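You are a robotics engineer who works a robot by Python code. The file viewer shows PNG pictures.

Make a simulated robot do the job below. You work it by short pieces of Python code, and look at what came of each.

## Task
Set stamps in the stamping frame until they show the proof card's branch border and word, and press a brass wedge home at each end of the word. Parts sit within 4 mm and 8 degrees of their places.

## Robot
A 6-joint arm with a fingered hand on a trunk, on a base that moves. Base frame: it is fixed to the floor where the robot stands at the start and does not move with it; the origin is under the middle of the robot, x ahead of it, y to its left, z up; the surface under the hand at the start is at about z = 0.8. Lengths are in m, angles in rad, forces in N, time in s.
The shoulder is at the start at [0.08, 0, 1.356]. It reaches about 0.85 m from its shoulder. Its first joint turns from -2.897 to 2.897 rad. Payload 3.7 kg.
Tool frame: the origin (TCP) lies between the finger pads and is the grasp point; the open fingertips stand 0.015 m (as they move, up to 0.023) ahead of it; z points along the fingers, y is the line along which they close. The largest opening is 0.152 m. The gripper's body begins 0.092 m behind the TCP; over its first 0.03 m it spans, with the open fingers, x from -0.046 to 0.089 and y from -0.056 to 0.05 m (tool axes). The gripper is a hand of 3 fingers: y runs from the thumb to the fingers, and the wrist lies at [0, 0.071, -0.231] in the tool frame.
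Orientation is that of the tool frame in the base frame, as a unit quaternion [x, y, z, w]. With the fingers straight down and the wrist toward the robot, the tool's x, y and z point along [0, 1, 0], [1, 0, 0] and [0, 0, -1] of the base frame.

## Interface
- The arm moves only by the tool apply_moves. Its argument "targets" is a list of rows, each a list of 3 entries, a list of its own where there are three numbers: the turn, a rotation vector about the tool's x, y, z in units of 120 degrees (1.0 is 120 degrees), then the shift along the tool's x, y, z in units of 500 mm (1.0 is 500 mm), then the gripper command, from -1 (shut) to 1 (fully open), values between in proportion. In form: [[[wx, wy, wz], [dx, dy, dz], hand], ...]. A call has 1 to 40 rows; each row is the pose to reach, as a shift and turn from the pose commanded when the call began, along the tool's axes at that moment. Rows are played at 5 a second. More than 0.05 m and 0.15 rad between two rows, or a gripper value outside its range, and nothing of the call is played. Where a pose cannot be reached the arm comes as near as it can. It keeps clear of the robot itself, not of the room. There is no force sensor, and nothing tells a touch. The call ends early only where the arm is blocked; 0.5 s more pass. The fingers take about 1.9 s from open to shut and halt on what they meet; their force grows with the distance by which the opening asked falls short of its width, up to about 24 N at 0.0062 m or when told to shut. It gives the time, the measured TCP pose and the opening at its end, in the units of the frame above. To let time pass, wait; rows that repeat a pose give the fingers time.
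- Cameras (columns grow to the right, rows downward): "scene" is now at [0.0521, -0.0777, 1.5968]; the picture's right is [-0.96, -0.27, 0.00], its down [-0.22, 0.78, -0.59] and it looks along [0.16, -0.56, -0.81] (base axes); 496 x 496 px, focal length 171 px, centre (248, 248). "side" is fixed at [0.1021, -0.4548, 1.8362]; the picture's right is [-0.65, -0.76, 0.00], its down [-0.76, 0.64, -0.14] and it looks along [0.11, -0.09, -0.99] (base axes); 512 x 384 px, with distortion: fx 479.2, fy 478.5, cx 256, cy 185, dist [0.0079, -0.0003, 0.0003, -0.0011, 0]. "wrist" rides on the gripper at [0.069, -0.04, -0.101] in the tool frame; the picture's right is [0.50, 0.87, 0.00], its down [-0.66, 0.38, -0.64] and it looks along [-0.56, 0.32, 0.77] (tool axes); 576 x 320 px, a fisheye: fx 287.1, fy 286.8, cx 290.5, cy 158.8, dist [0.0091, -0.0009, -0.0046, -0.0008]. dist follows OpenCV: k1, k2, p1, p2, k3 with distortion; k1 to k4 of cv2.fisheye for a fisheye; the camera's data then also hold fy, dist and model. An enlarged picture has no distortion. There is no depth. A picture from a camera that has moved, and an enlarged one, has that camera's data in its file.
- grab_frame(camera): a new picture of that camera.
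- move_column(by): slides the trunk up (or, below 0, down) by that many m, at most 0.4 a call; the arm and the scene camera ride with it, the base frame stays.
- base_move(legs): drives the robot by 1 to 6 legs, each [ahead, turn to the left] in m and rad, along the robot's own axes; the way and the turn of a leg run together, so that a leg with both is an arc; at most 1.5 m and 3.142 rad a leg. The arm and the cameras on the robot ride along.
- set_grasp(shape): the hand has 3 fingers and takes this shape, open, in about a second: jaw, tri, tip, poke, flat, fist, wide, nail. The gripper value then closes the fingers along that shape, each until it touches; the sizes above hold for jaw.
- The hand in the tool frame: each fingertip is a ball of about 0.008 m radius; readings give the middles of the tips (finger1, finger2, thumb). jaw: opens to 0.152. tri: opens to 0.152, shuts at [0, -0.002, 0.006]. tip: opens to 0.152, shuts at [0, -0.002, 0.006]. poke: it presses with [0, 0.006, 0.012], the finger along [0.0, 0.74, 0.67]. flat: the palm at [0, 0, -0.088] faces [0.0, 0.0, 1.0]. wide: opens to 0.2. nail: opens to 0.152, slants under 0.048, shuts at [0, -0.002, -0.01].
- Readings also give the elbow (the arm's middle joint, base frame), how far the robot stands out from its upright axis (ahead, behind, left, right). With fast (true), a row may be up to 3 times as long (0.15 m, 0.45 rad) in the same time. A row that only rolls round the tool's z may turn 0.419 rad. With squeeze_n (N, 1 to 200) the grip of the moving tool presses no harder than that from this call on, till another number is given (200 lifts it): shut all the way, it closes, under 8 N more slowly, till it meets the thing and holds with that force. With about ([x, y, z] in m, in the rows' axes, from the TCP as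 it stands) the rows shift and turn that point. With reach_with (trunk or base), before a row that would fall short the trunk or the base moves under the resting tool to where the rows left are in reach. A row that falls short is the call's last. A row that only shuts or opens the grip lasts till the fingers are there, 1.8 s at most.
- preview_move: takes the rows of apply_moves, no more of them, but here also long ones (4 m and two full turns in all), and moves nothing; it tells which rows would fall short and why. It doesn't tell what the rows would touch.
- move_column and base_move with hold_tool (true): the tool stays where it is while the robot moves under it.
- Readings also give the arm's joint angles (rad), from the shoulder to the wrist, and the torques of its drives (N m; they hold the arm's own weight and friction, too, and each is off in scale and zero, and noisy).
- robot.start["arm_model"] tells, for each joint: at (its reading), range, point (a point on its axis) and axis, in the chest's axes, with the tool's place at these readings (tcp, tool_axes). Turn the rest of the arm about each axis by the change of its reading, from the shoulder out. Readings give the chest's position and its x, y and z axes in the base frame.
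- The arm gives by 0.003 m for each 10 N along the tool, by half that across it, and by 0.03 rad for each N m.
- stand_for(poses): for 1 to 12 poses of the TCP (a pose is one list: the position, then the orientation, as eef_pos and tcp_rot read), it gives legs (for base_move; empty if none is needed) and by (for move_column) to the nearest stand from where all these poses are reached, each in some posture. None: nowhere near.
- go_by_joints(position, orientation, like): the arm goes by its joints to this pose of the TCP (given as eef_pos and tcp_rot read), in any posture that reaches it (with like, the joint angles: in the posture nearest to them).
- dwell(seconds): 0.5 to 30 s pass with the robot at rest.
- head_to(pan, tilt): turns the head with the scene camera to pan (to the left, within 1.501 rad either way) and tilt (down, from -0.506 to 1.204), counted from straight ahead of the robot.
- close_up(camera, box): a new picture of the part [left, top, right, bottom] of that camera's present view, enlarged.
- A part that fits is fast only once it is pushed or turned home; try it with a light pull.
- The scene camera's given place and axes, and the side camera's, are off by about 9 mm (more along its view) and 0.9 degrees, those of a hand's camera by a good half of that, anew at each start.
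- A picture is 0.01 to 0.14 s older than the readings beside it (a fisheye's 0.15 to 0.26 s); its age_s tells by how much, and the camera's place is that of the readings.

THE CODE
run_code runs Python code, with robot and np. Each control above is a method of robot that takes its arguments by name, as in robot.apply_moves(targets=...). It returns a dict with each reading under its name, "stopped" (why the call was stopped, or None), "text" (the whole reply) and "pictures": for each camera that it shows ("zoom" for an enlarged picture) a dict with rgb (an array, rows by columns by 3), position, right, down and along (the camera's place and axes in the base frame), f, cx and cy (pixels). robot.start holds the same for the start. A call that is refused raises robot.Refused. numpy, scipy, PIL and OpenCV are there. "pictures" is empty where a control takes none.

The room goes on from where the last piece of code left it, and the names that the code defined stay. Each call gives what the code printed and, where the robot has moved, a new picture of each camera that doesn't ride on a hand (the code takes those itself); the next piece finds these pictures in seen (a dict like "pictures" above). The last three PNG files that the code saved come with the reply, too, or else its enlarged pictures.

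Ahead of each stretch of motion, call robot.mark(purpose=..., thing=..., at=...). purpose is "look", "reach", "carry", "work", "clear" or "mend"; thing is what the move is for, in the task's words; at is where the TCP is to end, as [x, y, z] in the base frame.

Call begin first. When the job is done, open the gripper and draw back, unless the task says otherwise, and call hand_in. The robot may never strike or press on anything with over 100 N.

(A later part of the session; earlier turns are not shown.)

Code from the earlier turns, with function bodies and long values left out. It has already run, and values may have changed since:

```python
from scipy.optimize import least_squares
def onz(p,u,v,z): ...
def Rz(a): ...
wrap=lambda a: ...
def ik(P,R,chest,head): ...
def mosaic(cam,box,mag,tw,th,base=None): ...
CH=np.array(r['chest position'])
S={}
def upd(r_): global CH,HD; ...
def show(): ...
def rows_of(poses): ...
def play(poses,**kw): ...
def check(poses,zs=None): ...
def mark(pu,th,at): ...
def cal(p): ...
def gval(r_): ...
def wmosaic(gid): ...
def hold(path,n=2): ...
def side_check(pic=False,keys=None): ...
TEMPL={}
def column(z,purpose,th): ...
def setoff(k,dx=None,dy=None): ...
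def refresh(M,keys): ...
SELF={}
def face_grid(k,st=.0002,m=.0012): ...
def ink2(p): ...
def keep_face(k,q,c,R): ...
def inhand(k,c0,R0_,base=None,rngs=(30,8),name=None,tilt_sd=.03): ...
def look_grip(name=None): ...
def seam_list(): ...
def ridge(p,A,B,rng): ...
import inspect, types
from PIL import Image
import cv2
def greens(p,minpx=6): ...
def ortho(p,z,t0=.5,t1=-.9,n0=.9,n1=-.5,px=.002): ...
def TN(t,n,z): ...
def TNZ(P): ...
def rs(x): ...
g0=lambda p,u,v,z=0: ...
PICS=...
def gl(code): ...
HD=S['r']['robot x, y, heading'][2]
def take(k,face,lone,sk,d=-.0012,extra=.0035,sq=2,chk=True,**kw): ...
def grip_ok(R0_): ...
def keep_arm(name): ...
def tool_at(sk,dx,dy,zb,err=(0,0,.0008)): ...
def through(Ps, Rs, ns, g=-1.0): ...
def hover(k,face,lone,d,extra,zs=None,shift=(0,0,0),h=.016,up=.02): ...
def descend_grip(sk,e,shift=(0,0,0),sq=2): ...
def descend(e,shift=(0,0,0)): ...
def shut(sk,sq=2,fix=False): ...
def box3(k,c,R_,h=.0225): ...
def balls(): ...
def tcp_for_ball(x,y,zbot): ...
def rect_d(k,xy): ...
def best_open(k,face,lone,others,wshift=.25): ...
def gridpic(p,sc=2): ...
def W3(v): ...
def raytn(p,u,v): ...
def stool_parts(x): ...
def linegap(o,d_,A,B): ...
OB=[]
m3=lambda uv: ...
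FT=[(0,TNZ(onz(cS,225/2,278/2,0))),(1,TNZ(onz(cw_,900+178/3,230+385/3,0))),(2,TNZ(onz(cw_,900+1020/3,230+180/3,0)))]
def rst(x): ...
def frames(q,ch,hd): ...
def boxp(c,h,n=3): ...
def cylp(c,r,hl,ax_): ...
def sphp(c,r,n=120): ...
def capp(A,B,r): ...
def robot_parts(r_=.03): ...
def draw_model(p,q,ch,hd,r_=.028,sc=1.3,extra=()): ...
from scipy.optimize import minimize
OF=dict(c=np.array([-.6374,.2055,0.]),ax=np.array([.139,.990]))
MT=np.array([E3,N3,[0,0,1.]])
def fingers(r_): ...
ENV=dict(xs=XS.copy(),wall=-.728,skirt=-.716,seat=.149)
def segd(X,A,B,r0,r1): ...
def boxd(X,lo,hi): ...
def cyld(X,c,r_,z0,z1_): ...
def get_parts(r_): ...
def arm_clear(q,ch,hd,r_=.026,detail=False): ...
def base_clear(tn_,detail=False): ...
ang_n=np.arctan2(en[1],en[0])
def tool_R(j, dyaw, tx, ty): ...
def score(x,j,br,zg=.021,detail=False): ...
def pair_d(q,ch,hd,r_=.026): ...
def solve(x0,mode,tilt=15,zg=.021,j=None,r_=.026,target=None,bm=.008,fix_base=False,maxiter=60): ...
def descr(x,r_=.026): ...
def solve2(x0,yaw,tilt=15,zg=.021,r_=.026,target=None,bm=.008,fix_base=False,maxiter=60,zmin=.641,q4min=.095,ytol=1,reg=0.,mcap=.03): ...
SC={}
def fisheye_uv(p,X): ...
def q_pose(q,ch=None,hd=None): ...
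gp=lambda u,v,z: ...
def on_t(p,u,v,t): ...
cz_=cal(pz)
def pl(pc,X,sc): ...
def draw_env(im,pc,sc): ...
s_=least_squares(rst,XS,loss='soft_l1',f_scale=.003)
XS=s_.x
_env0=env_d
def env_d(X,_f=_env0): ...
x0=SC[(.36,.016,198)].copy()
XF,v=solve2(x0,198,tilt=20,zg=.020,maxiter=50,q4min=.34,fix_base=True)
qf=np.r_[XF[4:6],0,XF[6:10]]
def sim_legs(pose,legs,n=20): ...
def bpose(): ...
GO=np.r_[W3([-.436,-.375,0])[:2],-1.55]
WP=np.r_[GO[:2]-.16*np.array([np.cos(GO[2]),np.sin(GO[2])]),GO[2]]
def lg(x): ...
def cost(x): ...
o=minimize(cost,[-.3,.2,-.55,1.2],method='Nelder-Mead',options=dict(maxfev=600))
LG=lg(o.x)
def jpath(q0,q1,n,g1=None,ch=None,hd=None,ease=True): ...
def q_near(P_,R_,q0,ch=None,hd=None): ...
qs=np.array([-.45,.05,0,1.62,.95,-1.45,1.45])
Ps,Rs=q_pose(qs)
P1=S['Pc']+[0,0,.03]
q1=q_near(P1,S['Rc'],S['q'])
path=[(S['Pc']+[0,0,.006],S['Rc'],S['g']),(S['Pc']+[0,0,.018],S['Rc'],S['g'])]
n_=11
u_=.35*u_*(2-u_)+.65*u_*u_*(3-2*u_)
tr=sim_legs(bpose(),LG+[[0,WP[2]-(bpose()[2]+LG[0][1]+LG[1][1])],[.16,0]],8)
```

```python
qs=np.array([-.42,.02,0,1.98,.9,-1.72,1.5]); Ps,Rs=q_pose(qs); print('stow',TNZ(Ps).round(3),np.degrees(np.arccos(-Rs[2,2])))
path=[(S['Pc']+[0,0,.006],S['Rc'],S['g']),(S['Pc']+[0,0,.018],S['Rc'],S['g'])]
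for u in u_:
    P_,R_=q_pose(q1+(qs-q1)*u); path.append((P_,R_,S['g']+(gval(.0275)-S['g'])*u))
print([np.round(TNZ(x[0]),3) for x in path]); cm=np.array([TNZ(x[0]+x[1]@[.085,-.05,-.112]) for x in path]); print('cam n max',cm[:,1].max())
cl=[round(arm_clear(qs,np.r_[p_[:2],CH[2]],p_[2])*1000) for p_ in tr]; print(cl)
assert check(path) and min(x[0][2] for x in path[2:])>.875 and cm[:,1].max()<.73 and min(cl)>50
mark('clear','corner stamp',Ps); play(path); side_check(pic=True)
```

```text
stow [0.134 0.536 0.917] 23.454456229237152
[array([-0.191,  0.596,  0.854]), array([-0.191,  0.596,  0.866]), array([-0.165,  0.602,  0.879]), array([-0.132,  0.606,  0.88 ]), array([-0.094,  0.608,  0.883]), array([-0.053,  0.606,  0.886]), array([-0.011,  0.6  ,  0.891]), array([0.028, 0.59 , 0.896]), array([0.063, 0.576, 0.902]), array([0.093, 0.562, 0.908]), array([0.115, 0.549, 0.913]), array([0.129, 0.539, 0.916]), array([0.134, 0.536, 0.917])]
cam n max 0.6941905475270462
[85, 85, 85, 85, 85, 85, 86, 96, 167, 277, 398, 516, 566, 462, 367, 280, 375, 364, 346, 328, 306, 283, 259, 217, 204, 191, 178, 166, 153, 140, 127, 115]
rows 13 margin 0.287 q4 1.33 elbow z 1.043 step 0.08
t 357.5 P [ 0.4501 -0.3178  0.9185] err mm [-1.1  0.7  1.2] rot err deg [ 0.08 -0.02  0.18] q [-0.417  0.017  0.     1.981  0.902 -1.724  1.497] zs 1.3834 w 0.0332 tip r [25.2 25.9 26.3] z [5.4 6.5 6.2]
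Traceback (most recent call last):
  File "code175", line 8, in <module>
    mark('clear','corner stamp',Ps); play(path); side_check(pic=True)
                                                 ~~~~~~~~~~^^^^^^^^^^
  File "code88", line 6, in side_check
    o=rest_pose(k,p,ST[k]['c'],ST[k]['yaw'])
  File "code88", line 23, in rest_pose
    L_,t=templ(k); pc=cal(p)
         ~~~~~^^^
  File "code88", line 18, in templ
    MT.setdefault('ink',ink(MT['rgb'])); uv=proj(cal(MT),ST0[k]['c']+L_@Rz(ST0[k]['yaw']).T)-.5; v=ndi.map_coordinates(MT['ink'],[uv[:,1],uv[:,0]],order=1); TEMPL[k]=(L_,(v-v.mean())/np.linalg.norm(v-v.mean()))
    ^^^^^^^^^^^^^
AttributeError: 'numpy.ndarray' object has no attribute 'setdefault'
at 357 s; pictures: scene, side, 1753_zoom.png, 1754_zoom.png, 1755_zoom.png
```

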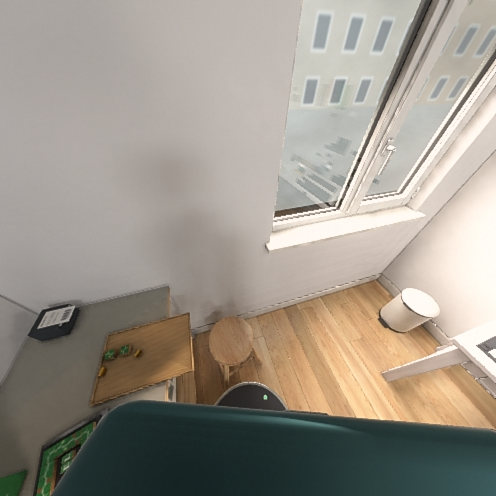

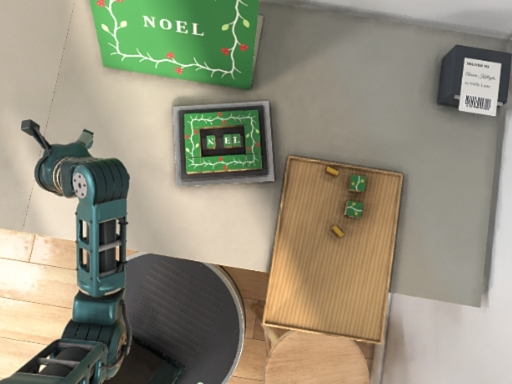

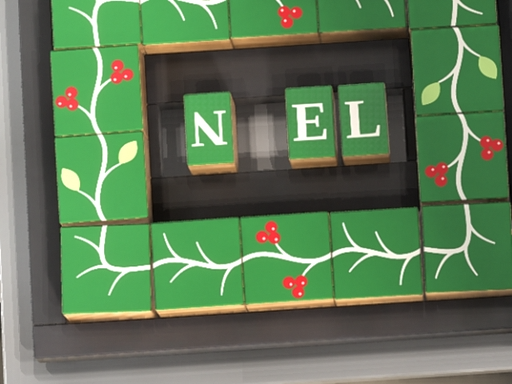

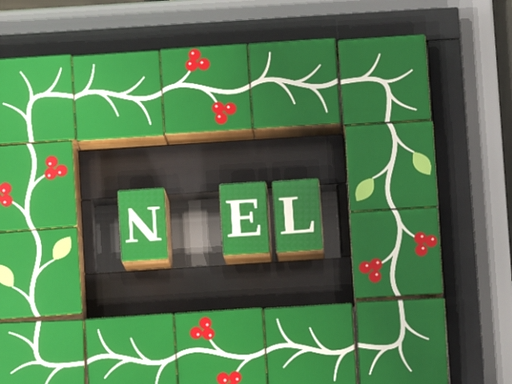

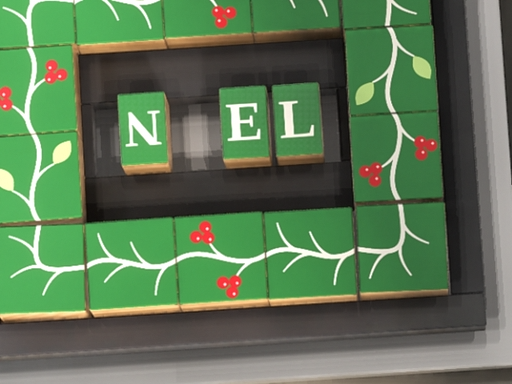

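```python
import re
def code_no(f): m=re.search(r'(\d+)',f.__code__.co_filename); return int(m.group(1)) if m else -1
olds={n_:getattr(v_,'__wrapped__',v_) for n_,v_ in globals().items() if isinstance(getattr(v_,'__wrapped__',v_),types.FunctionType) and getattr(v_,'__wrapped__',v_).__globals__ is globals()}
print(sorted((code_no(f),n_) for n_,f in olds.items() if code_no(f)>=100))
used={}
for n_,f in olds.items():
    if code_no(f)<103:
        for g_n in gl(f.__code__): used.setdefault(g_n,[]).append(n_)
newn='RES SOL SC ENV PARTS OB FT XS XF GO WP LG OF TILT RNG_ BASEP PH lg cost score solve solve2 frames fingers tr o MT HD descr hover descend shut take through tool_at balls via keep_arm best_open rect_d box3 boxp cylp sphp capp pl gp cz cS cC pS pC pz legs rungs im uv best rng x xx v j br st c i zz qs qf Ps Rs P1 q1 u_ n_ cm cl W_ B_ tp polys e ok w_ bl fi Lx dP tb bt cw Rw Pn Rn Rm Pg yw c1 am oth T_ N_ F_ aO ang_n ang_t x0 x3 t0 sc_ d_ dz bm yaw sgn m3 rst raytn W3 linegap segd boxd cyld env_d tool_R jpath q_near q_pose bpose sim_legs gridpic draw_env draw_model on_t ch_ zs_ tl e_ z_ a_ c0_ R0_ hd_ r_ i_ k_ s_ p_ q_ cr Cc Bw sk Pt Rt tq0 errL shA shL g_open R_exp c_exp'.split()
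print({k:used[k] for k in newn if k in used})
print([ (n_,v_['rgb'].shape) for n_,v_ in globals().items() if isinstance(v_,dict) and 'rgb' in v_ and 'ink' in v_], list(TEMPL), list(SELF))
```

```text
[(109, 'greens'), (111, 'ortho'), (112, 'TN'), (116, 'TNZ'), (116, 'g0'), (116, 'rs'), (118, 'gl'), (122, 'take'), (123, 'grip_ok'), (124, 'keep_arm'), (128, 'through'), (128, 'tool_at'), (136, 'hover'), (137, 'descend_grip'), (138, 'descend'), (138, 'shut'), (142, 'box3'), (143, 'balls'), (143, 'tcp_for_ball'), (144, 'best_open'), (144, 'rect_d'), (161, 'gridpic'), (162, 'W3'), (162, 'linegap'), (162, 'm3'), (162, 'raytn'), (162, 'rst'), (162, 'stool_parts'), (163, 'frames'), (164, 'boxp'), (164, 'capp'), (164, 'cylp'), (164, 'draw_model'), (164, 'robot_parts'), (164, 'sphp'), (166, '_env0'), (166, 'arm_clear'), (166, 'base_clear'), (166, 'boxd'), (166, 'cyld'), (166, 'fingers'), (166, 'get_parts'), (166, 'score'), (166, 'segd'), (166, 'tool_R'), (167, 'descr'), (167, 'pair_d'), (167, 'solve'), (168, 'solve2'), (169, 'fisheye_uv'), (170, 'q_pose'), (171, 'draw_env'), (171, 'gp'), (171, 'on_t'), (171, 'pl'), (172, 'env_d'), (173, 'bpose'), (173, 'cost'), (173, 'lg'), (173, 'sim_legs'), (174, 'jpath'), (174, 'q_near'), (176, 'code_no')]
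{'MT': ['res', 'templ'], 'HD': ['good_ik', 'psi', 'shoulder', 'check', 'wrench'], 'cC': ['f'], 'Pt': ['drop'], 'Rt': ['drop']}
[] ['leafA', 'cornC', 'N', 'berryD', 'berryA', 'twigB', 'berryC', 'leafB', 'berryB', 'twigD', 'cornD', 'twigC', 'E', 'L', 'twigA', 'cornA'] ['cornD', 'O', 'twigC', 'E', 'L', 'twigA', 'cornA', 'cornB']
at 357 s; pictures: none, as the robot has not moved
```

```python
TEMPL['cornB']=TEMPL['cornA']; side_check()
def drive(legs,purpose,th):
    global HD
    b0=bpose(); e1=sim_legs(b0,legs)[-1]; loc=Rz(b0[2]).T@(S['Pc']-np.r_[b0[:2],0]); Rl_=Rz(b0[2]).T@S['Rc']
    mark(purpose,th,np.r_[e1[:2],0]+Rz(e1[2])@loc); r_=robot.base_move(legs=[[float(x) for x in l] for l in legs]); upd(r_)
    CH[:]=r_['chest position']; b1=bpose(); HD=float(b1[2]); S['Pc']=np.r_[b1[:2],0]+Rz(HD)@loc; S['Rc']=Rz(HD)@Rl_
    print('stopped:',r_['stopped'],'| at tn',TNZ(CH).round(4),'hd %.4f'%HD,'off plan',((b1-e1)*1000).round(1),r_['robot x, y, heading']); show(); return r_
BASE0=bpose().copy(); Z0=CH[2]
r=drive(LG,'mend','letter stamp O'); print(r['text'][:300])
Image.fromarray(cv2.resize(robot.grab_frame(camera='wrist')['pictures']['wrist']['rgb'],None,fx=1.5,fy=1.5)).save('w_full.png')
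```

```text
side: leafA (0.2,1.1;0.6), cornC (1.0,0.4;0.2), N (0.5,0.3;0.2), berryD (-0.1,0.0;0.1), berryA (0.1,0.3;0.2), twigB (0.6,-0.1;0.4), berryC (-0.0,0.6;0.6), leafB (0.1,0.1;-0.2), berryB (-0.2,0.5;-0.2), twigD (-0.6,0.4;0.1), cornD (-0.5,-0.3;0.2), twigC (0.5,-0.0;0.3), E (2.3,0.3;-0.1), L (4.2,0.1;0.5), twigA (-0.6,-0.4;-0.2), cornA (0.2,0.1;-1.5), cornB (-0.0,-0.2;-1.0)
stopped: None | at tn [-0.3392 -0.4979  1.3846] hd 0.3775 off plan [-3.9 -4.  19.4] [-0.5824, 0.1562, 0.378]
t 363.1 P [-0.3405  0.5202  0.9173] err mm [-0.7 -1.  -0. ] rot err deg [0.13 0.17 0.09] q [-0.417  0.019  0.     1.979  0.904 -1.724  1.497] zs 1.3846 w 0.0332 tip r [25.2 25.9 26.3] z [5.4 6.5 6.2]
clock: 363.1
eef_pos: [-0.3405, 0.5202, 0.9173]
tcp_rot: [0.859, 0.469, 0.137, -0.151]
grip_width: 0.0332
shape: jaw
fingertips: [[0.0216, 0.0129, 0.0054], [-0.0222, 0.0134, 0.0065], [-0.0005, -0.0263, 0.0062]]
joint angles: [-0.417, 0.019, 0.0, 1.979, 0.904, -1.724, 1.497]
joint torques: [0.09, 5.4
at 363 s; pictures: scene, side, w_full.png
```

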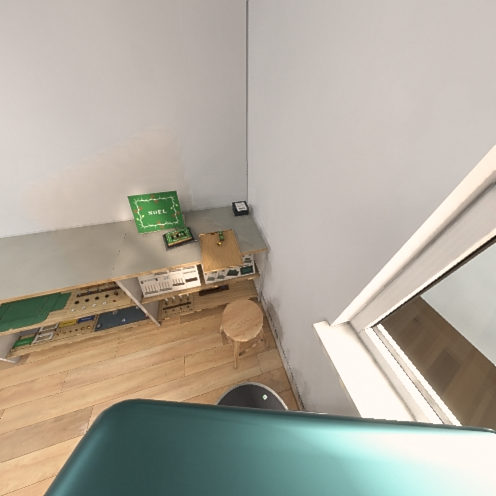

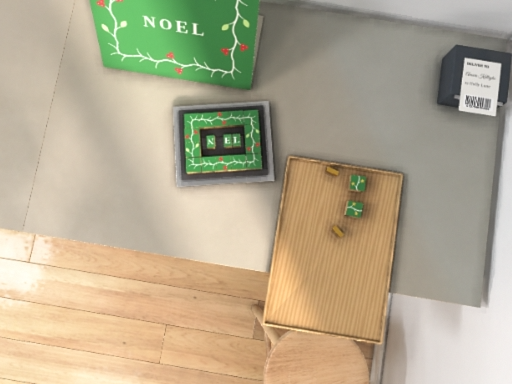

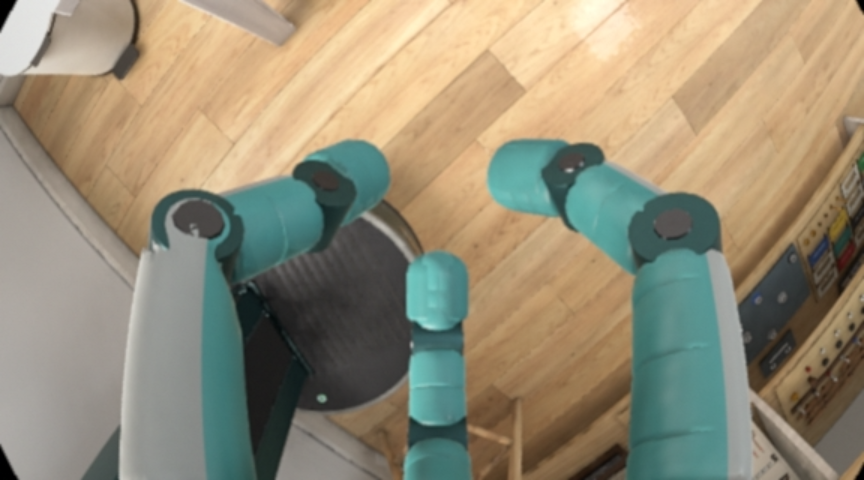

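```python
pz=mosaic('scene',[200,280,320,420],6,60,70); cz_=cal(pz); Image.fromarray(draw_env(gridpic(pz,1.5),cz_,1.5)).save('g1.png')
def legs_to(G,frac=1.):
    b0=bpose(); d_=G[:2]-b0[:2]; return [[0,wrap(np.arctan2(d_[1],d_[0])-b0[2])],[np.linalg.norm(d_)*frac,0]]
print(legs_to(GO))
```

```text
[[0, np.float64(-1.9034248897883779)], [np.float64(0.15644042493004817), 0]]
at 363 s; pictures: g1.png
```

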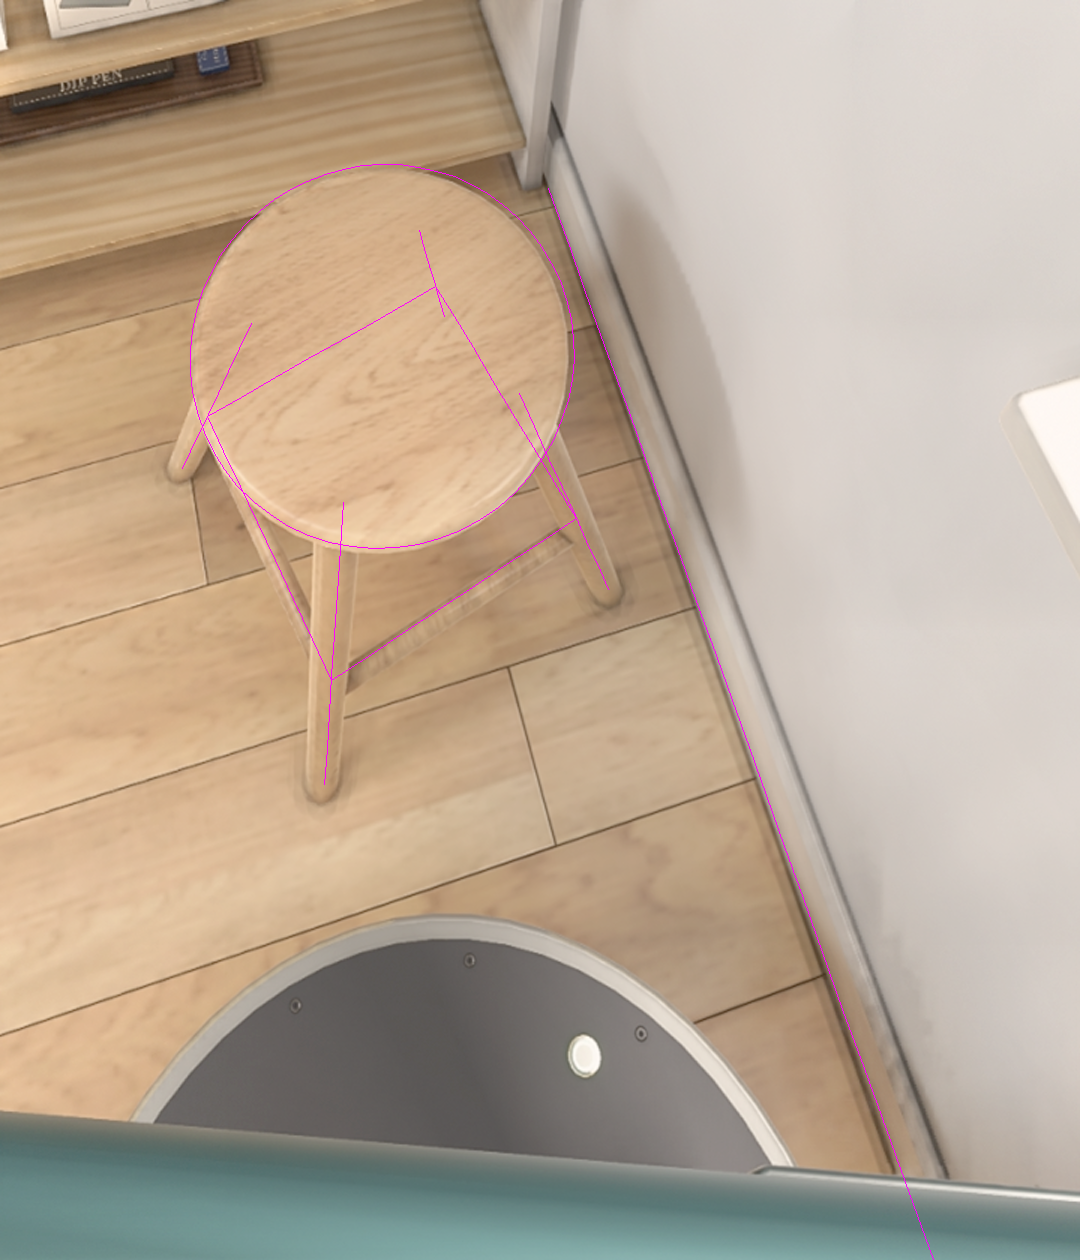

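```python
GO=np.r_[W3([-.434,-.375,0])[:2],-1.53]; L_=legs_to(GO,.68); L_[0][1]/=1.008
r=drive(L_,'mend','letter stamp O'); print(legs_to(GO),base_clear(TNZ(CH)[:2],True))
pz=mosaic('scene',[60,300,300,440],4,80,70); cz_=cal(pz); Image.fromarray(draw_env(gridpic(pz,1.3),cz_,1.3)).save('g1.png')
MW2=wmosaic('w_near'); Image.fromarray(draw_env(gridpic(MW2,.75),cal(MW2),.75)).save('g2.png')
```

```text
stopped: None | at tn [-0.4078 -0.4129  1.3846] hd -1.5072 off plan [-3.8 -3.9 -6.4] [-0.5742, 0.0531, -1.507]
t 369.2 P [-0.3054 -0.297   0.9174] err mm [0.  0.  0.1] rot err deg [0.19 0.04 0.28] q [-0.415  0.019  0.     1.979  0.904 -1.724  1.497] zs 1.3846 w 0.0332 tip r [25.2 25.9 26.3] z [5.4 6.5 6.2]
[[0, np.float64(0.04367593197677344)], [np.float64(0.046041627050678956), 0]] {'seat': np.float64(155.3), 'leg': np.float64(41.6), 'rung': np.float64(79.0), 'wall': np.float64(40.2), 'bench': np.float64(330.6)}
at 369 s; pictures: scene, side, g1.png, g2.png
```

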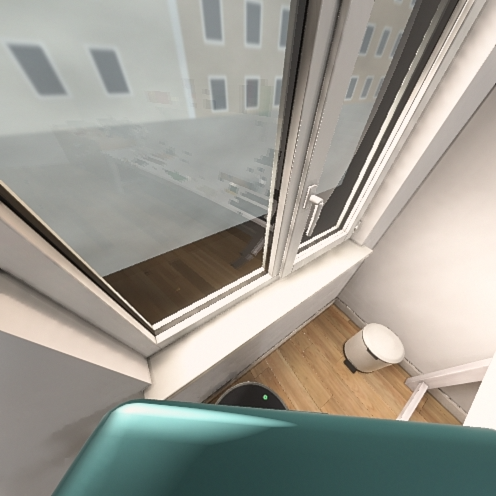

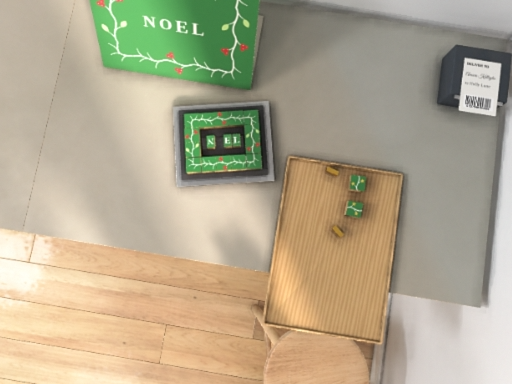

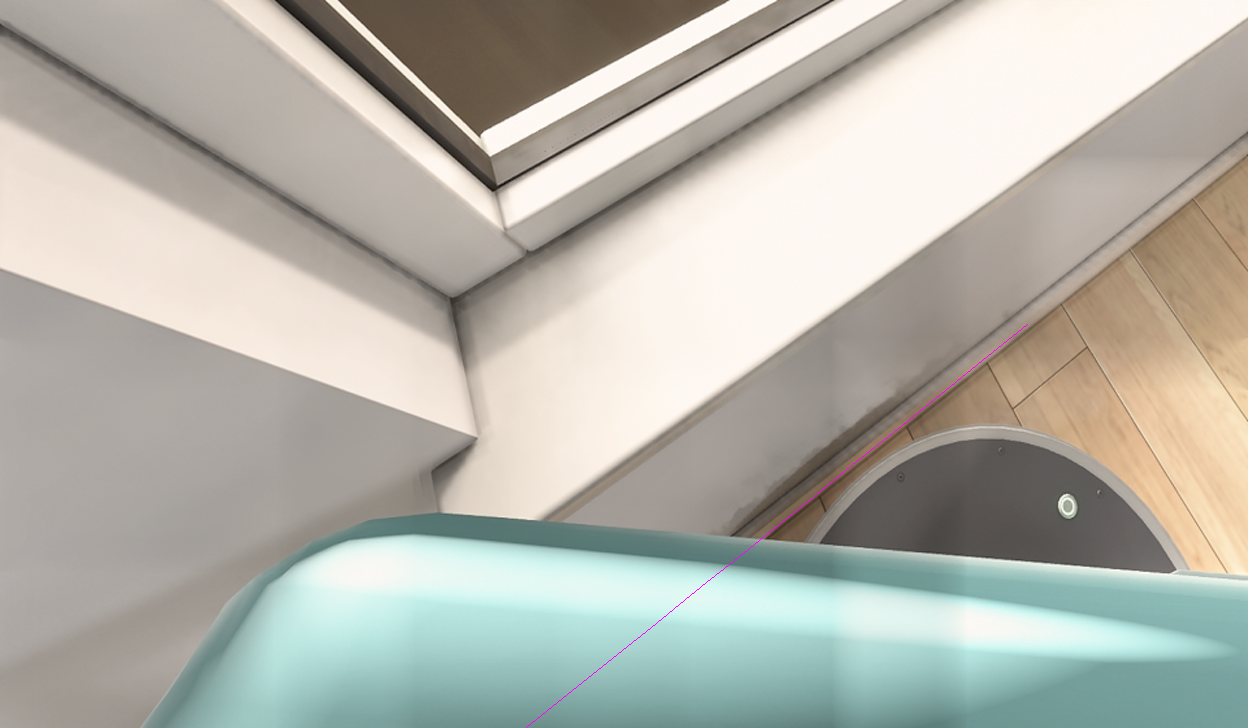

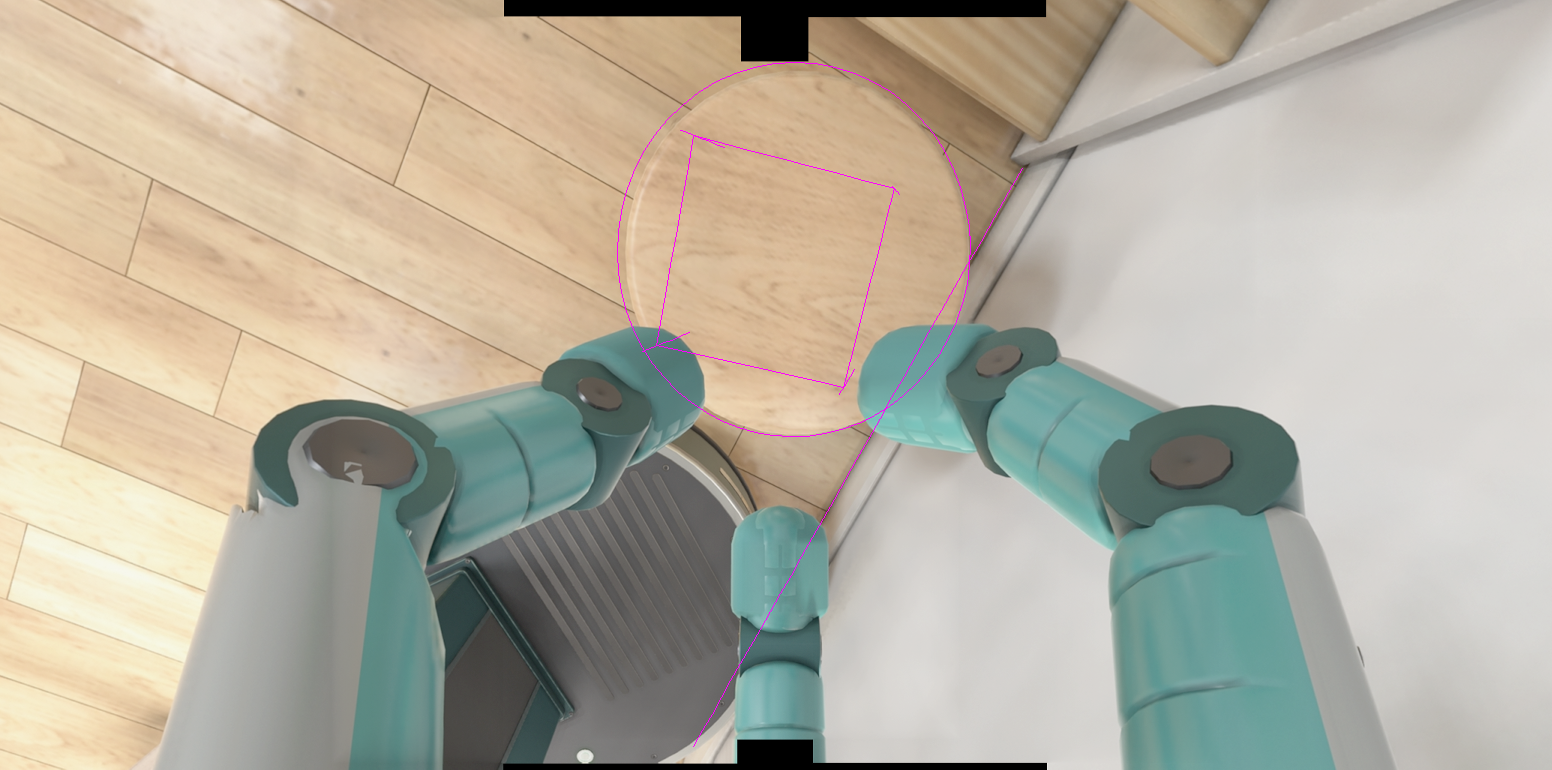

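```python
print(S['r']['text'])
w_=robot.grab_frame(camera='wrist')['pictures']['wrist']; print(w_['position'],S['P']+S['R']@[.069,-.04,-.101], w_['along'], S['R']@[-.56,.32,.77])
s_=robot.grab_frame(camera='scene')['pictures']['scene']; print(s_['position'],s_['right'],s_['along'])
print(frames(S['q'],CH,HD)['tool'][0])
# base rim in the scene picture
cz_=cal(pz)
for z in (.26,.28,.30):
    pts=np.array([TNZ(onz(cz_,u/1.3,v/1.3,z))[:2] for u,v in ((806,542),(845,490),(900,447),(985,426),(1060,440),(1130,487),(1185,568))])
    o=least_squares(lambda x:np.hypot(*(pts-x[:2]).T)-x[2],[-.4,-.4,.26]); print(z,o.x.round(4))
print([TNZ(onz(cz_,u/1.3,v/1.3,0)).round(4) for u,v in ((822,500),(908,429),(987,365),(1063,305),(1131,251))])
```

```text
clock: 369.2
eef_pos: [-0.3054, -0.297, 0.9174]
tcp_rot: [0.886, -0.418, 0.201, 0.022]
grip_width: 0.0332
shape: jaw
fingertips: [[0.0216, 0.0129, 0.0054], [-0.0222, 0.0134, 0.0065], [-0.0005, -0.0263, 0.0062]]
joint angles: [-0.415, 0.019, 0.0, 1.979, 0.904, -1.724, 1.497]
joint torques: [-0.5, 5.49, 0.28, 4.73, 0.69, 0.19, -0.01]
elbow: [-0.553, -0.0674, 1.0453]
trunk travel left (down, up): [-0.745, 0.095]
robot x, y, heading: [-0.5742, 0.0531, -1.507]
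stands out: [0.42, 0.268, 0.305, 0.304]
chest position: [-0.5785, 0.0463, 1.3846]
chest axes: [[0.0636, -0.998, -0.0022], [0.998, 0.0636, 0.0001], [0.0, -0.0022, 1.0]]
head pan, tilt: [-1.501, 0.798]
[-0.2706 -0.3004  1.0415] [-0.2702 -0.3006  1.0411] [-0.2995  0.0423 -0.9532] [-0.299   0.0423 -0.958 ]
[-0.6641  0.0035  1.6372] [-0.1334  0.9911  0.0022] [-0.692  -0.0916 -0.7161]
[-0.3067 -0.2968  0.9181]
0.26 [-0.4098 -0.4159  0.2581]
0.28 [-0.4112 -0.4164  0.2544]
0.3 [-0.4125 -0.4169  0.2506]
[array([-0.7064, -0.3393,  0.    ]), array([-0.7077, -0.4791,  0.    ]), array([-0.7078, -0.6183,  0.    ]), array([-0.7062, -0.7625,  0.    ]), array([-0.7051, -0.9023,  0.    ])]
at 369 s; pictures: none, as the robot has not moved
```

```python
ENV['skirt']=-.713; ENV['wall']=-.725
_env1=env_d
def env_d(X,_f=_env1):
    D=_f(X); x=ENV['xs'].copy()
    for zr in (.148,.186):
        x[7]=zr; D['rung']=np.minimum(D['rung'],np.min([segd(X,A,B,.009,.009) for A,B in stool_parts(x)[1]],axis=0))
    return D
for hd_ in (-1.41,-1.55,-1.7):
    x0=XF.copy(); x0[:3]=[-.427,-.378,hd_]; x0[4]+=(hd_+1.55)*1.1
    xx,v=solve2(x0,199,tilt=20,zg=.020,maxiter=30,q4min=.33,fix_base=True); qq=np.r_[xx[4:6],0,xx[6:10]]
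    print('%.4f'%v,descr(xx),'descent',[round(arm_clear(qq,W3([xx[0],xx[1],xx[3]+dz]),xx[2])*1000) for dz in np.arange(.04,.45,.04)])
```

```text
0.0000 m 11.9 base [-0.427 -0.378] hd -1.41 zs 0.641 q [-0.05  0.65  0.    0.33  1.38 -0.74  1.1 ] tilt 20 wrist [-0.676  0.068  0.215]
     {'seat': (29.7, 'elbow'), 'leg': (11.9, 'fore'), 'rung': (19.1, 'palm'), 'wall': (12.2, 'f0'), 'base': (27.3, 'elbow2'), 'floor': (10.9, 'f1')} descent [12, 13, 13, 13, 13, 13, 5, 7, 12, 11, 13]
0.0000 m 12.5 base [-0.427 -0.378] hd -1.55 zs 0.641 q [-0.22  0.65  0.    0.33  1.39 -0.71  1.1 ] tilt 20 wrist [-0.674  0.068  0.215]
     {'seat': (33.2, 'elbow'), 'leg': (12.5, 'fore'), 'rung': (18.1, 'palm'), 'wall': (12.6, 'f0'), 'base': (26.0, 'elbow2'), 'floor': (10.7, 'f1')} descent [13, 15, 15, 15, 15, 14, 4, 6, 11, 11, 15]
0.0000 m 9.5 base [-0.427 -0.378] hd -1.70 zs 0.641 q [-0.41  0.65  0.    0.33  1.4  -0.65  1.1 ] tilt 20 wrist [-0.668  0.068  0.216]
     {'seat': (35.9, 'elbow'), 'leg': (9.5, 'fore'), 'rung': (14.8, 'palm'), 'wall': (13.9, 'f0'), 'base': (22.8, 'elbow2'), 'floor': (10.3, 'f1')} descent [14, 22, 22, 22, 22, 12, 1, 3, 11, 10, 22]
at 369 s; pictures: none, as the robot has not moved
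```

```python
hd_n=ang_n-np.radians(31.5); r=drive([[0,wrap(hd_n-HD)],[.0435,0]],'mend','letter stamp O'); print(r['chest axes'],base_clear(TNZ(CH)[:2],True))
pz=mosaic('scene',[190,360,300,430],6,110,70); cz_=cal(pz); Image.fromarray(draw_env(gridpic(pz,1.6),cz_,1.6)).save('g1.png')
```

```text
stopped: None | at tn [-0.4277 -0.3775  1.3854] hd -1.4083 off plan [1.1 3.1 0.6] [-0.5703, 0.0049, -1.408]
t 371.3 P [-0.2655 -0.3087  0.919 ] err mm [-0.7 -0.5  1.7] rot err deg [ 0.16 -0.1   0.08] q [-0.415  0.019  0.     1.977  0.904 -1.724  1.497] zs 1.3854 w 0.0332 tip r [25.2 25.9 26.3] z [5.4 6.5 6.2]
[[0.1618, -0.9868, 0.0003], [0.9868, 0.1618, -0.0003], [0.0002, 0.0004, 1.0]] {'seat': np.float64(137.8), 'leg': np.float64(13.3), 'rung': np.float64(44.1), 'wall': np.float64(17.3), 'bench': np.float64(371.0)}
at 371 s; pictures: scene, side, g1.png
```

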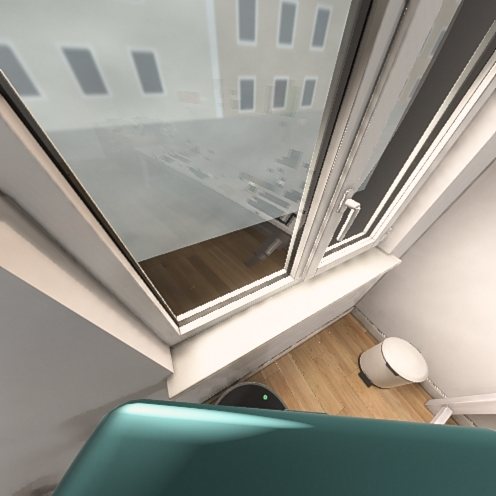

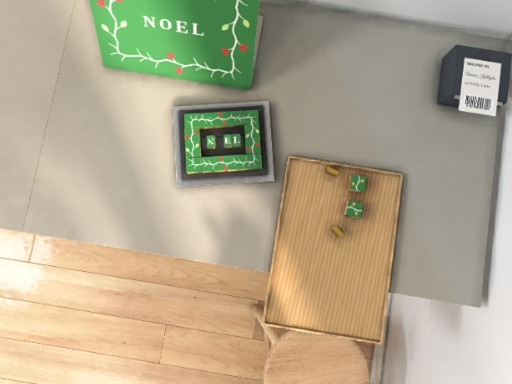

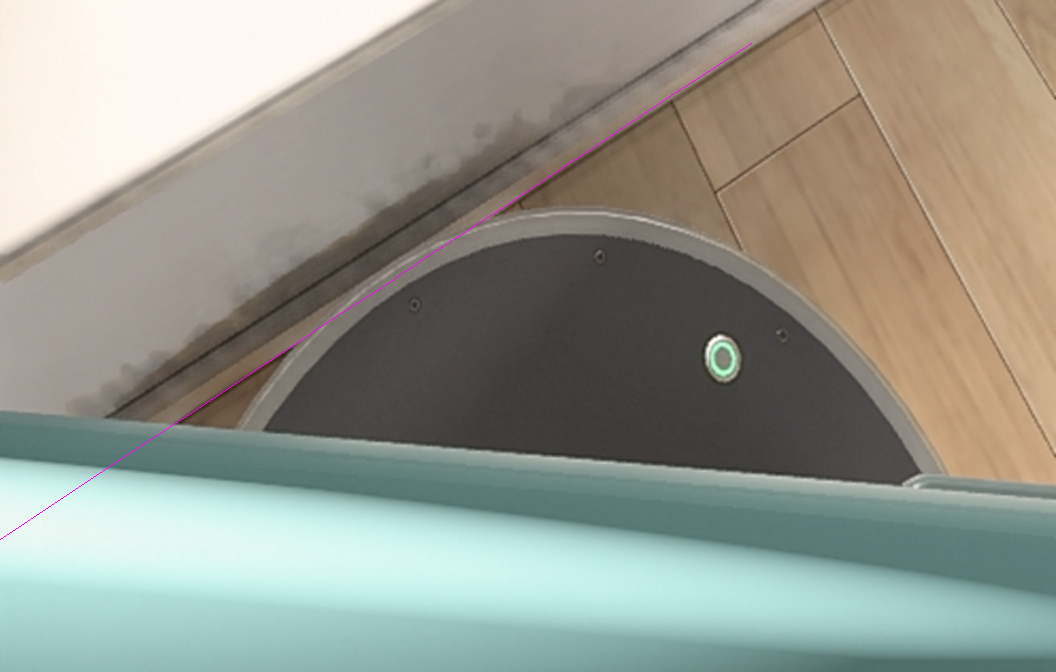

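```python
mark('mend','letter stamp O',S['Pc']); upd(robot.head_to(pan=0.,tilt=.95))
x0=XF.copy(); x0[:3]=[*TNZ(CH)[:2],HD]; x0[4]=-.05
XG,v=solve2(x0,199,tilt=20,zg=.020,maxiter=50,q4min=.33,fix_base=True); print(v,descr(XG)); qg=np.r_[XG[4:6],0,XG[6:10]]
qe=qg.copy(); qe[0]-=.012
q0=q_near(S['Pc'],S['Rc'],S['q']); n_=16; u_=np.arange(1,n_+1)/n_; u_=u_*u_*(3-2*u_)
QS=[q0+(qe-q0)*np.array([u**1.6,u,0,u,u,u,u]) for u in u_]
for q in QS: print(np.round(TNZ(q_pose(q)[0]),3),{k:(float(v[0]),v[1]) for k,v in arm_clear(q,CH,HD,.028,True).items() if v[0]<60})
path=[(*q_pose(q),S['g']) for q in QS]
pv=robot.preview_move(targets=rows_of(path)); print(pv['text'])
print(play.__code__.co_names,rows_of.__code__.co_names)
```

```text
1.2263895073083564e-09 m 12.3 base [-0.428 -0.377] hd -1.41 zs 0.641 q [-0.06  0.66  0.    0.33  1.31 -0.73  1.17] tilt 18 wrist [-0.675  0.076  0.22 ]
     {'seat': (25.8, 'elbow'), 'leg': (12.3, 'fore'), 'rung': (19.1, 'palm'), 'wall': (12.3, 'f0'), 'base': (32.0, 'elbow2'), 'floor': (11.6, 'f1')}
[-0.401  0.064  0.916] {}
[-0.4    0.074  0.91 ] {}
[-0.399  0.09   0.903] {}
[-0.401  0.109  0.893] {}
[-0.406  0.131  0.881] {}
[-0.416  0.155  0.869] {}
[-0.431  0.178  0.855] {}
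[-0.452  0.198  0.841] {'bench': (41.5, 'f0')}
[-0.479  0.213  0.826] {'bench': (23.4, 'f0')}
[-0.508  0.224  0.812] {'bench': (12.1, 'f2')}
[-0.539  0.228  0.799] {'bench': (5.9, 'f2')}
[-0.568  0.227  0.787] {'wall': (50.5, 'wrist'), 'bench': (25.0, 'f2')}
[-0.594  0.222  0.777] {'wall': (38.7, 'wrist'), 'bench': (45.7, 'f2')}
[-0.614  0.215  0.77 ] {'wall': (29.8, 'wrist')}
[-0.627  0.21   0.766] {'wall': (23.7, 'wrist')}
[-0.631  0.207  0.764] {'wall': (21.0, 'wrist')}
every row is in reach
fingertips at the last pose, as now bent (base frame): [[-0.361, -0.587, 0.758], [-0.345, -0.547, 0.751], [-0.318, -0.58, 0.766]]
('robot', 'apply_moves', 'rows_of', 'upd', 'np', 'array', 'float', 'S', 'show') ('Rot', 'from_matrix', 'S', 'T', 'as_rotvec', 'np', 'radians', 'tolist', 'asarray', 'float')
at 373 s; pictures: scene, side
```

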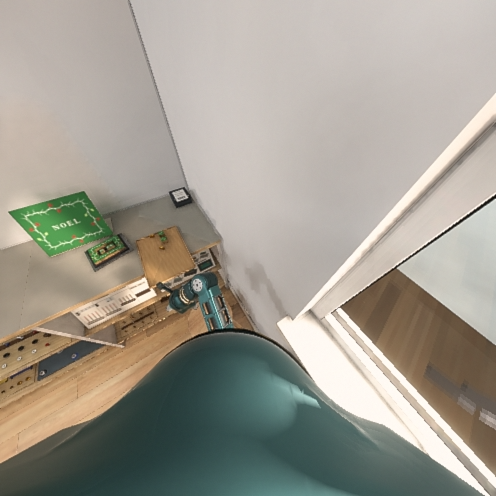

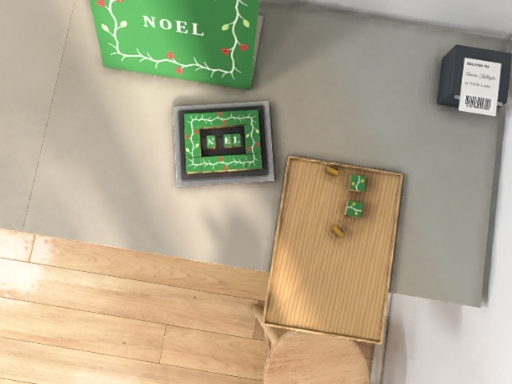

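```python
QS=[q0+(qe-q0)*np.array([u**.75,u**1.25,0,u,u,u,u]) for u in u_]
cl=[arm_clear(q,CH,HD,.028,True) for q in QS]; print([(float(c['wall'][0]),float(c['bench'][0])) for c in cl])
path=[(*q_pose(q),S['g']) for q in QS]; assert min(c['bench'][0] for c in cl)>30 and min(c['wall'][0] for c in cl)>17
print(robot.preview_move(targets=rows_of(path))['text'])
mark('mend','letter stamp O',W3(OF['c']+[0,0,.02])); r=play(hold(path,2)); print(S['q'],qe.round(3))
def look_arm(box=(170,230,290,370),sc=1.5):
    pz=mosaic('scene',list(box),6,60,70); cz_=cal(pz); im=np.array(draw_model(pz,S['q'],CH,HD,.0275,sc)); Image.fromarray(draw_env(im,cz_,sc)).save('g1.png'); return pz
pz=look_arm()
MW3=wmosaic('w_top'); Image.fromarray(draw_env(gridpic(MW3,.75),cal(MW3),.75)).save('g2.png')
```

```text
[(154.7, 191.4), (153.3, 181.6), (149.6, 166.5), (138.7, 147.4), (126.0, 126.0), (112.4, 103.9), (98.4, 82.6), (84.4, 65.2), (71.0, 50.3), (58.8, 36.1), (47.9, 36.2), (38.9, 42.4), (31.7, 57.3), (26.6, 70.3), (22.7, 79.7), (21.0, 83.1)]
every row is in reach
fingertips at the last pose, as now bent (base frame): [[-0.361, -0.587, 0.758], [-0.345, -0.547, 0.751], [-0.318, -0.58, 0.766]]
t 377.0 P [-0.3412 -0.5698  0.7648] err mm [ 1.3 -0.4  0.4] rot err deg [0.16 0.04 0.19] q [-0.072  0.649  0.     0.358  1.293 -0.733  1.199] zs 1.3854 w 0.0332 tip r [25.2 25.9 26.3] z [5.4 6.5 6.2]
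[-0.072  0.649  0.     0.358  1.293 -0.733  1.199] [-0.071  0.66   0.     0.33   1.315 -0.725  1.172]
at 377 s; pictures: scene, side, g1.png, g2.png
```

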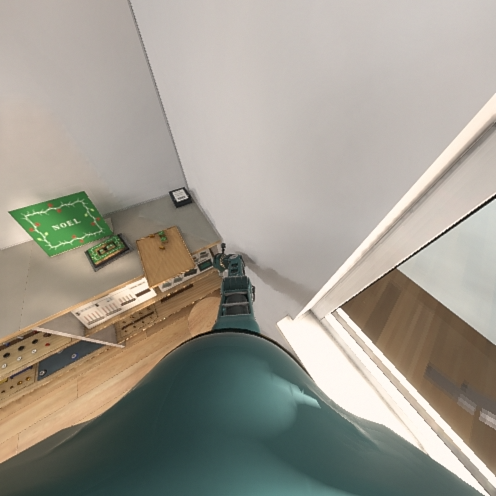

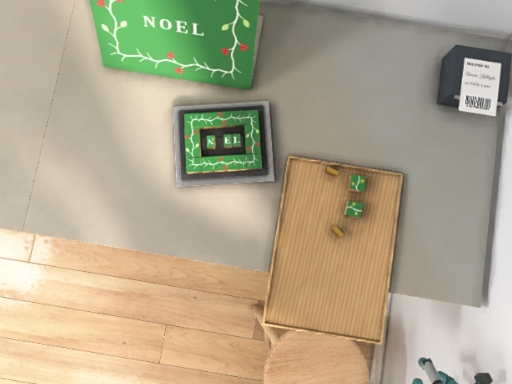

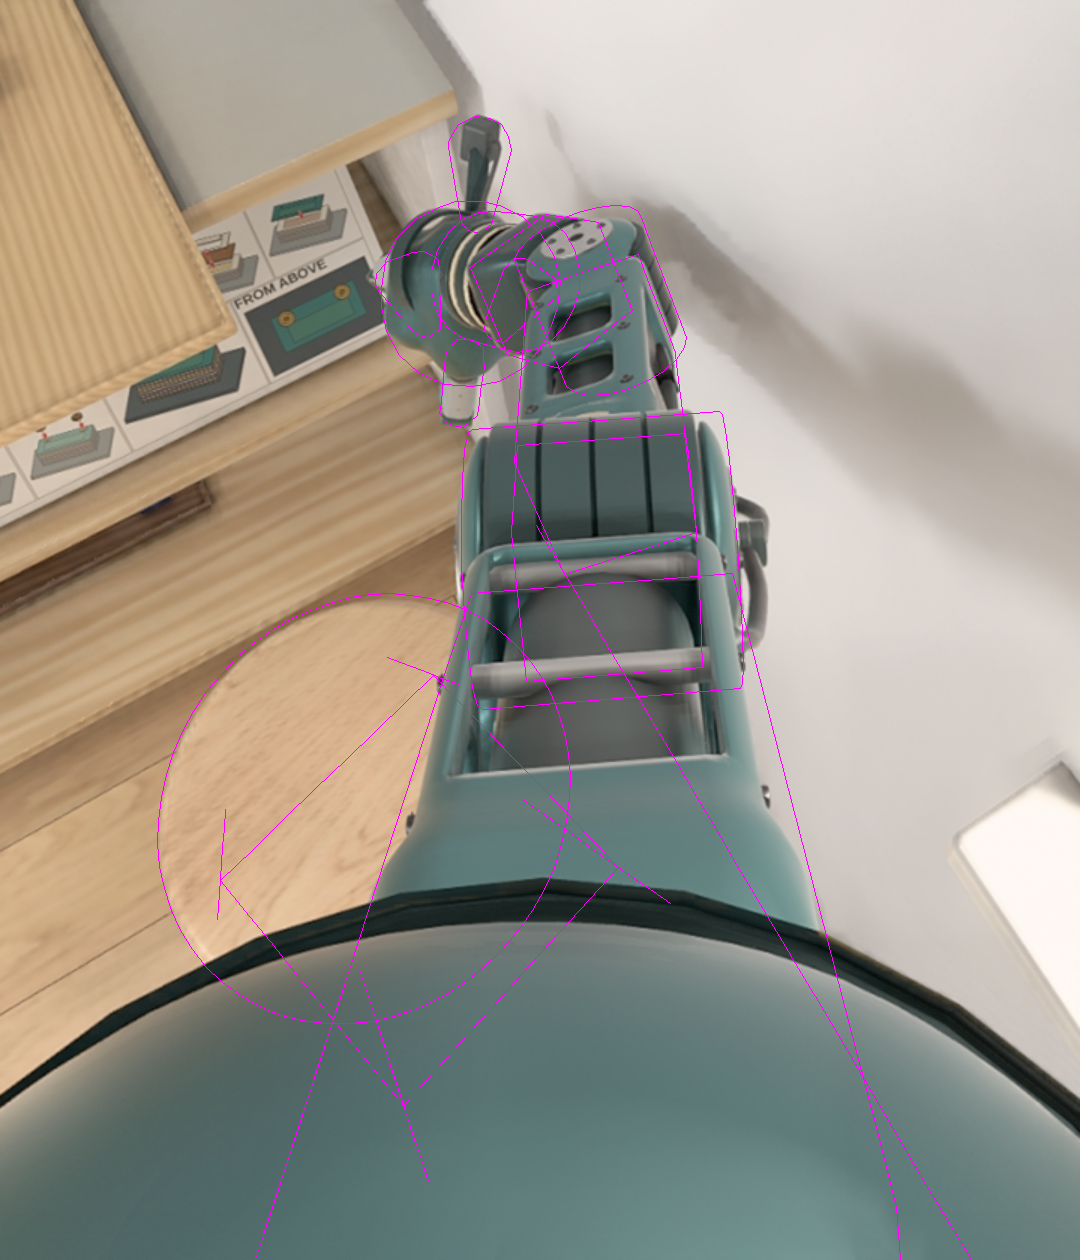

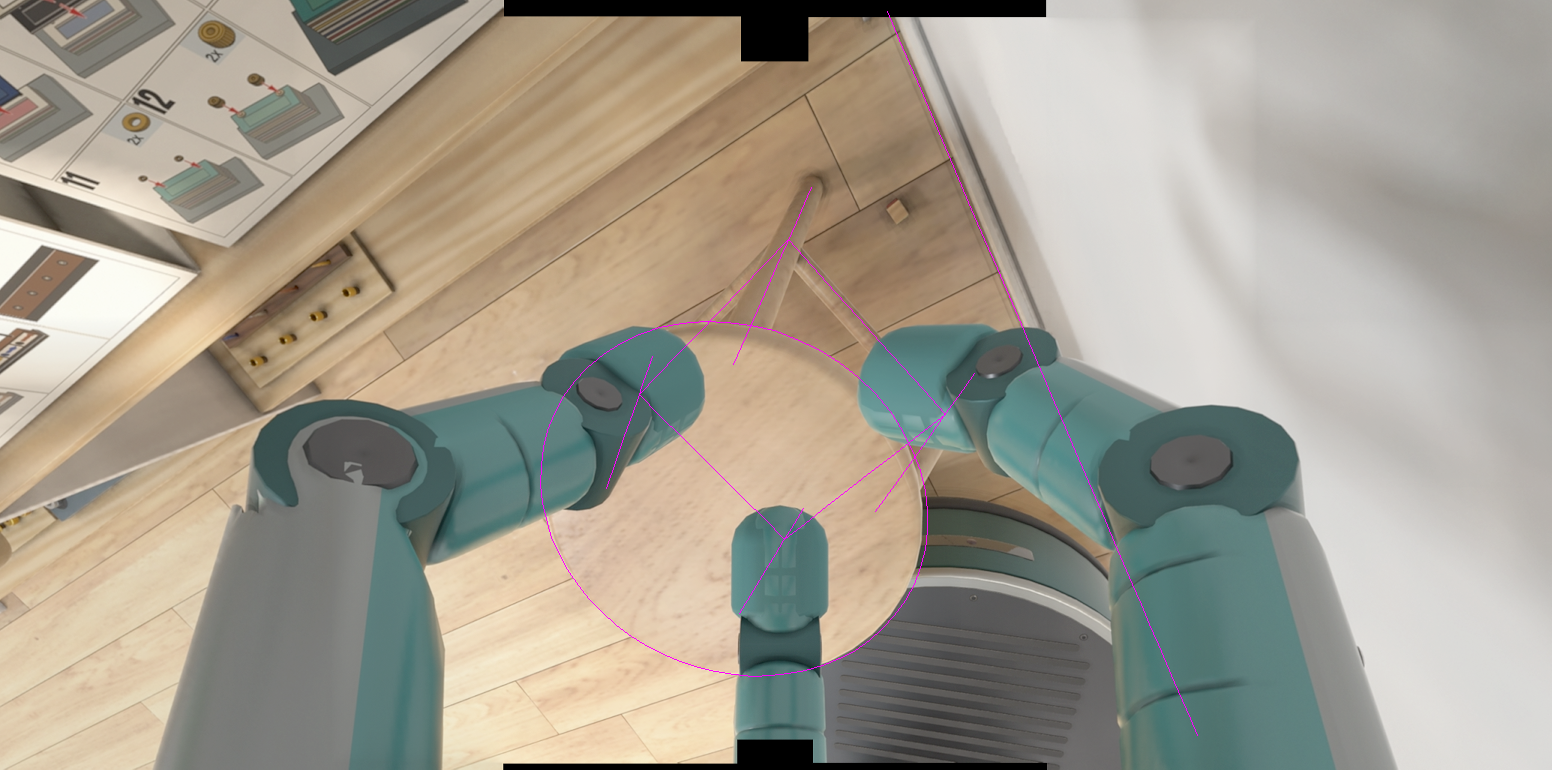

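```python
def pass_d(q,dzs,r_=.0275):
    pr,idx=get_parts(r_); F_=frames(q,np.r_[CH[:2],.641],HD); X=np.vstack([F_[fr][0]+pts@F_[fr][1].T for nm,fr,pts in pr])@MT.T; st_=np.flatnonzero(np.r_[1,np.diff(idx)])
    rad=np.hypot(X[:,0]-ENV['xs'][0],X[:,1]-ENV['xs'][1])-ENV['seat']; dzv=np.maximum(np.maximum(.408-(X[:,2]+dzs[1]),(X[:,2]+dzs[0])-.447),0)
    ds=np.where(rad>0,np.hypot(rad,dzv),np.where(dzv>0,dzv,rad))
    return np.r_[np.minimum.reduceat(ds,st_),np.minimum.reduceat(X[:,0]-ENV['wall'],st_)]
J=[0,1,3,4,5,6]
def full(x): q=np.zeros(7); q[J]=x[:6]; return q
for reg in (2.,.5,.1):
    o=minimize(lambda x:-x[6]*10+reg*np.sum((x[:6]-qg[J])**2*[30,30,1,1,1,.3]),np.r_[qg[J],0],method='SLSQP',bounds=[(None,None)]*2+[(.34,2)]+[(None,None)]*4,constraints=[dict(type='ineq',fun=lambda x:(pass_d(full(x),(.13,.6))-x[6])*10)],options=dict(eps=1e-4))
    qp=full(o.x); P_,R_=q_pose(qp,np.r_[CH[:2],.641]); print(reg,round(o.x[6]*1000,1),qp.round(3),TNZ(P_).round(3),'tilt %.0f'%np.degrees(np.arccos(-R_[2,2])),[round(arm_clear(qp,np.r_[CH[:2],.641+dz],HD,.0275)*1000) for dz in np.arange(.06,.5,.04)])
    SC[reg]=qp
print('now',(pass_d(S['q'],(.13,.6))*1000).round(0))
cw3=cal(MW3); print('O',TNZ(onz(cw3,899/.75,211/.75,.02)).round(4),'skirt',[TNZ(onz(cw3,u/.75,v/.75,0)).round(4) for u,v in ((897,32),(948,158),(997,272))])
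```

```text
2.0 16.4 [-0.07   0.663  0.     0.387  1.318 -0.709  1.16 ] [-0.646  0.228  0.039] tilt 21 [16, 16, 16, 16, 16, 16, 16, 16, 16, 16, 16]
0.5 17.0 [-0.073  0.66   0.     0.401  1.324 -0.71   1.16 ] [-0.646  0.232  0.043] tilt 22 [17, 17, 17, 17, 17, 17, 17, 17, 17, 17, 17]
0.1 18.0 [-0.082  0.639  0.     0.418  1.516 -0.68   0.982] [-0.646  0.252  0.055] tilt 29 [15, 18, 18, 18, 18, 18, 18, 18, 18, 18, 18]
now [117.  47.  31.  17.  37.  25.  13.   1.  75.  73.   6.  42. 123.  90.  90.  39.  22.  35.  41.  42.  28.  31.  99.  97.]
O [-0.6395  0.205   0.02  ] skirt [array([-0.714 ,  0.3679,  0.    ]), array([-0.7112,  0.2281,  0.    ]), array([-0.7112,  0.0855,  0.    ])]
at 377 s; pictures: none, as the robot has not moved
```

```python
qp=SC[2.]; q0=q_near(S['Pc'],S['Rc'],S['q']); path=jpath(q0,qp,3)
mark('mend','letter stamp O',W3(OF['c']+[0,0,.02])); play(hold(path,1))
column(1.10,'mend','letter stamp O'); print((pass_d(S['q'],(.13,.6))*1000).round(0)); pz=look_arm()
MW3=wmosaic('w_top2'); Image.fromarray(draw_env(gridpic(MW3,.75),cal(MW3),.75)).save('g2.png')
```

```text
t 378.1 P [-0.3405 -0.5958  0.7846] err mm [-0.1 -0.7  0.9] rot err deg [ 0.06  0.17 -0.04] q [-0.068  0.649  0.     0.424  1.29  -0.719  1.197] zs 1.3854 w 0.0332 tip r [25.2 25.9 26.3] z [5.4 6.5 6.2]
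t 381.9 P [-0.3402 -0.5954  0.4984] err mm [ 0.2 -0.3  1.4] rot err deg [ 0.16 -0.17  0.02] q [-0.07   0.651  0.     0.422  1.29  -0.717  1.197] zs 1.0987 w 0.0332 tip r [25.2 25.9 26.3] z [5.4 6.5 6.2]
[117.  47.  30.  17.  44.  36.  27.  17.  92.  91.  28.  62. 122.  89.  87.  32.  14.  27.  32.  30.  16.  16.  82.  81.]
at 382 s; pictures: scene, side, g1.png, g2.png
```

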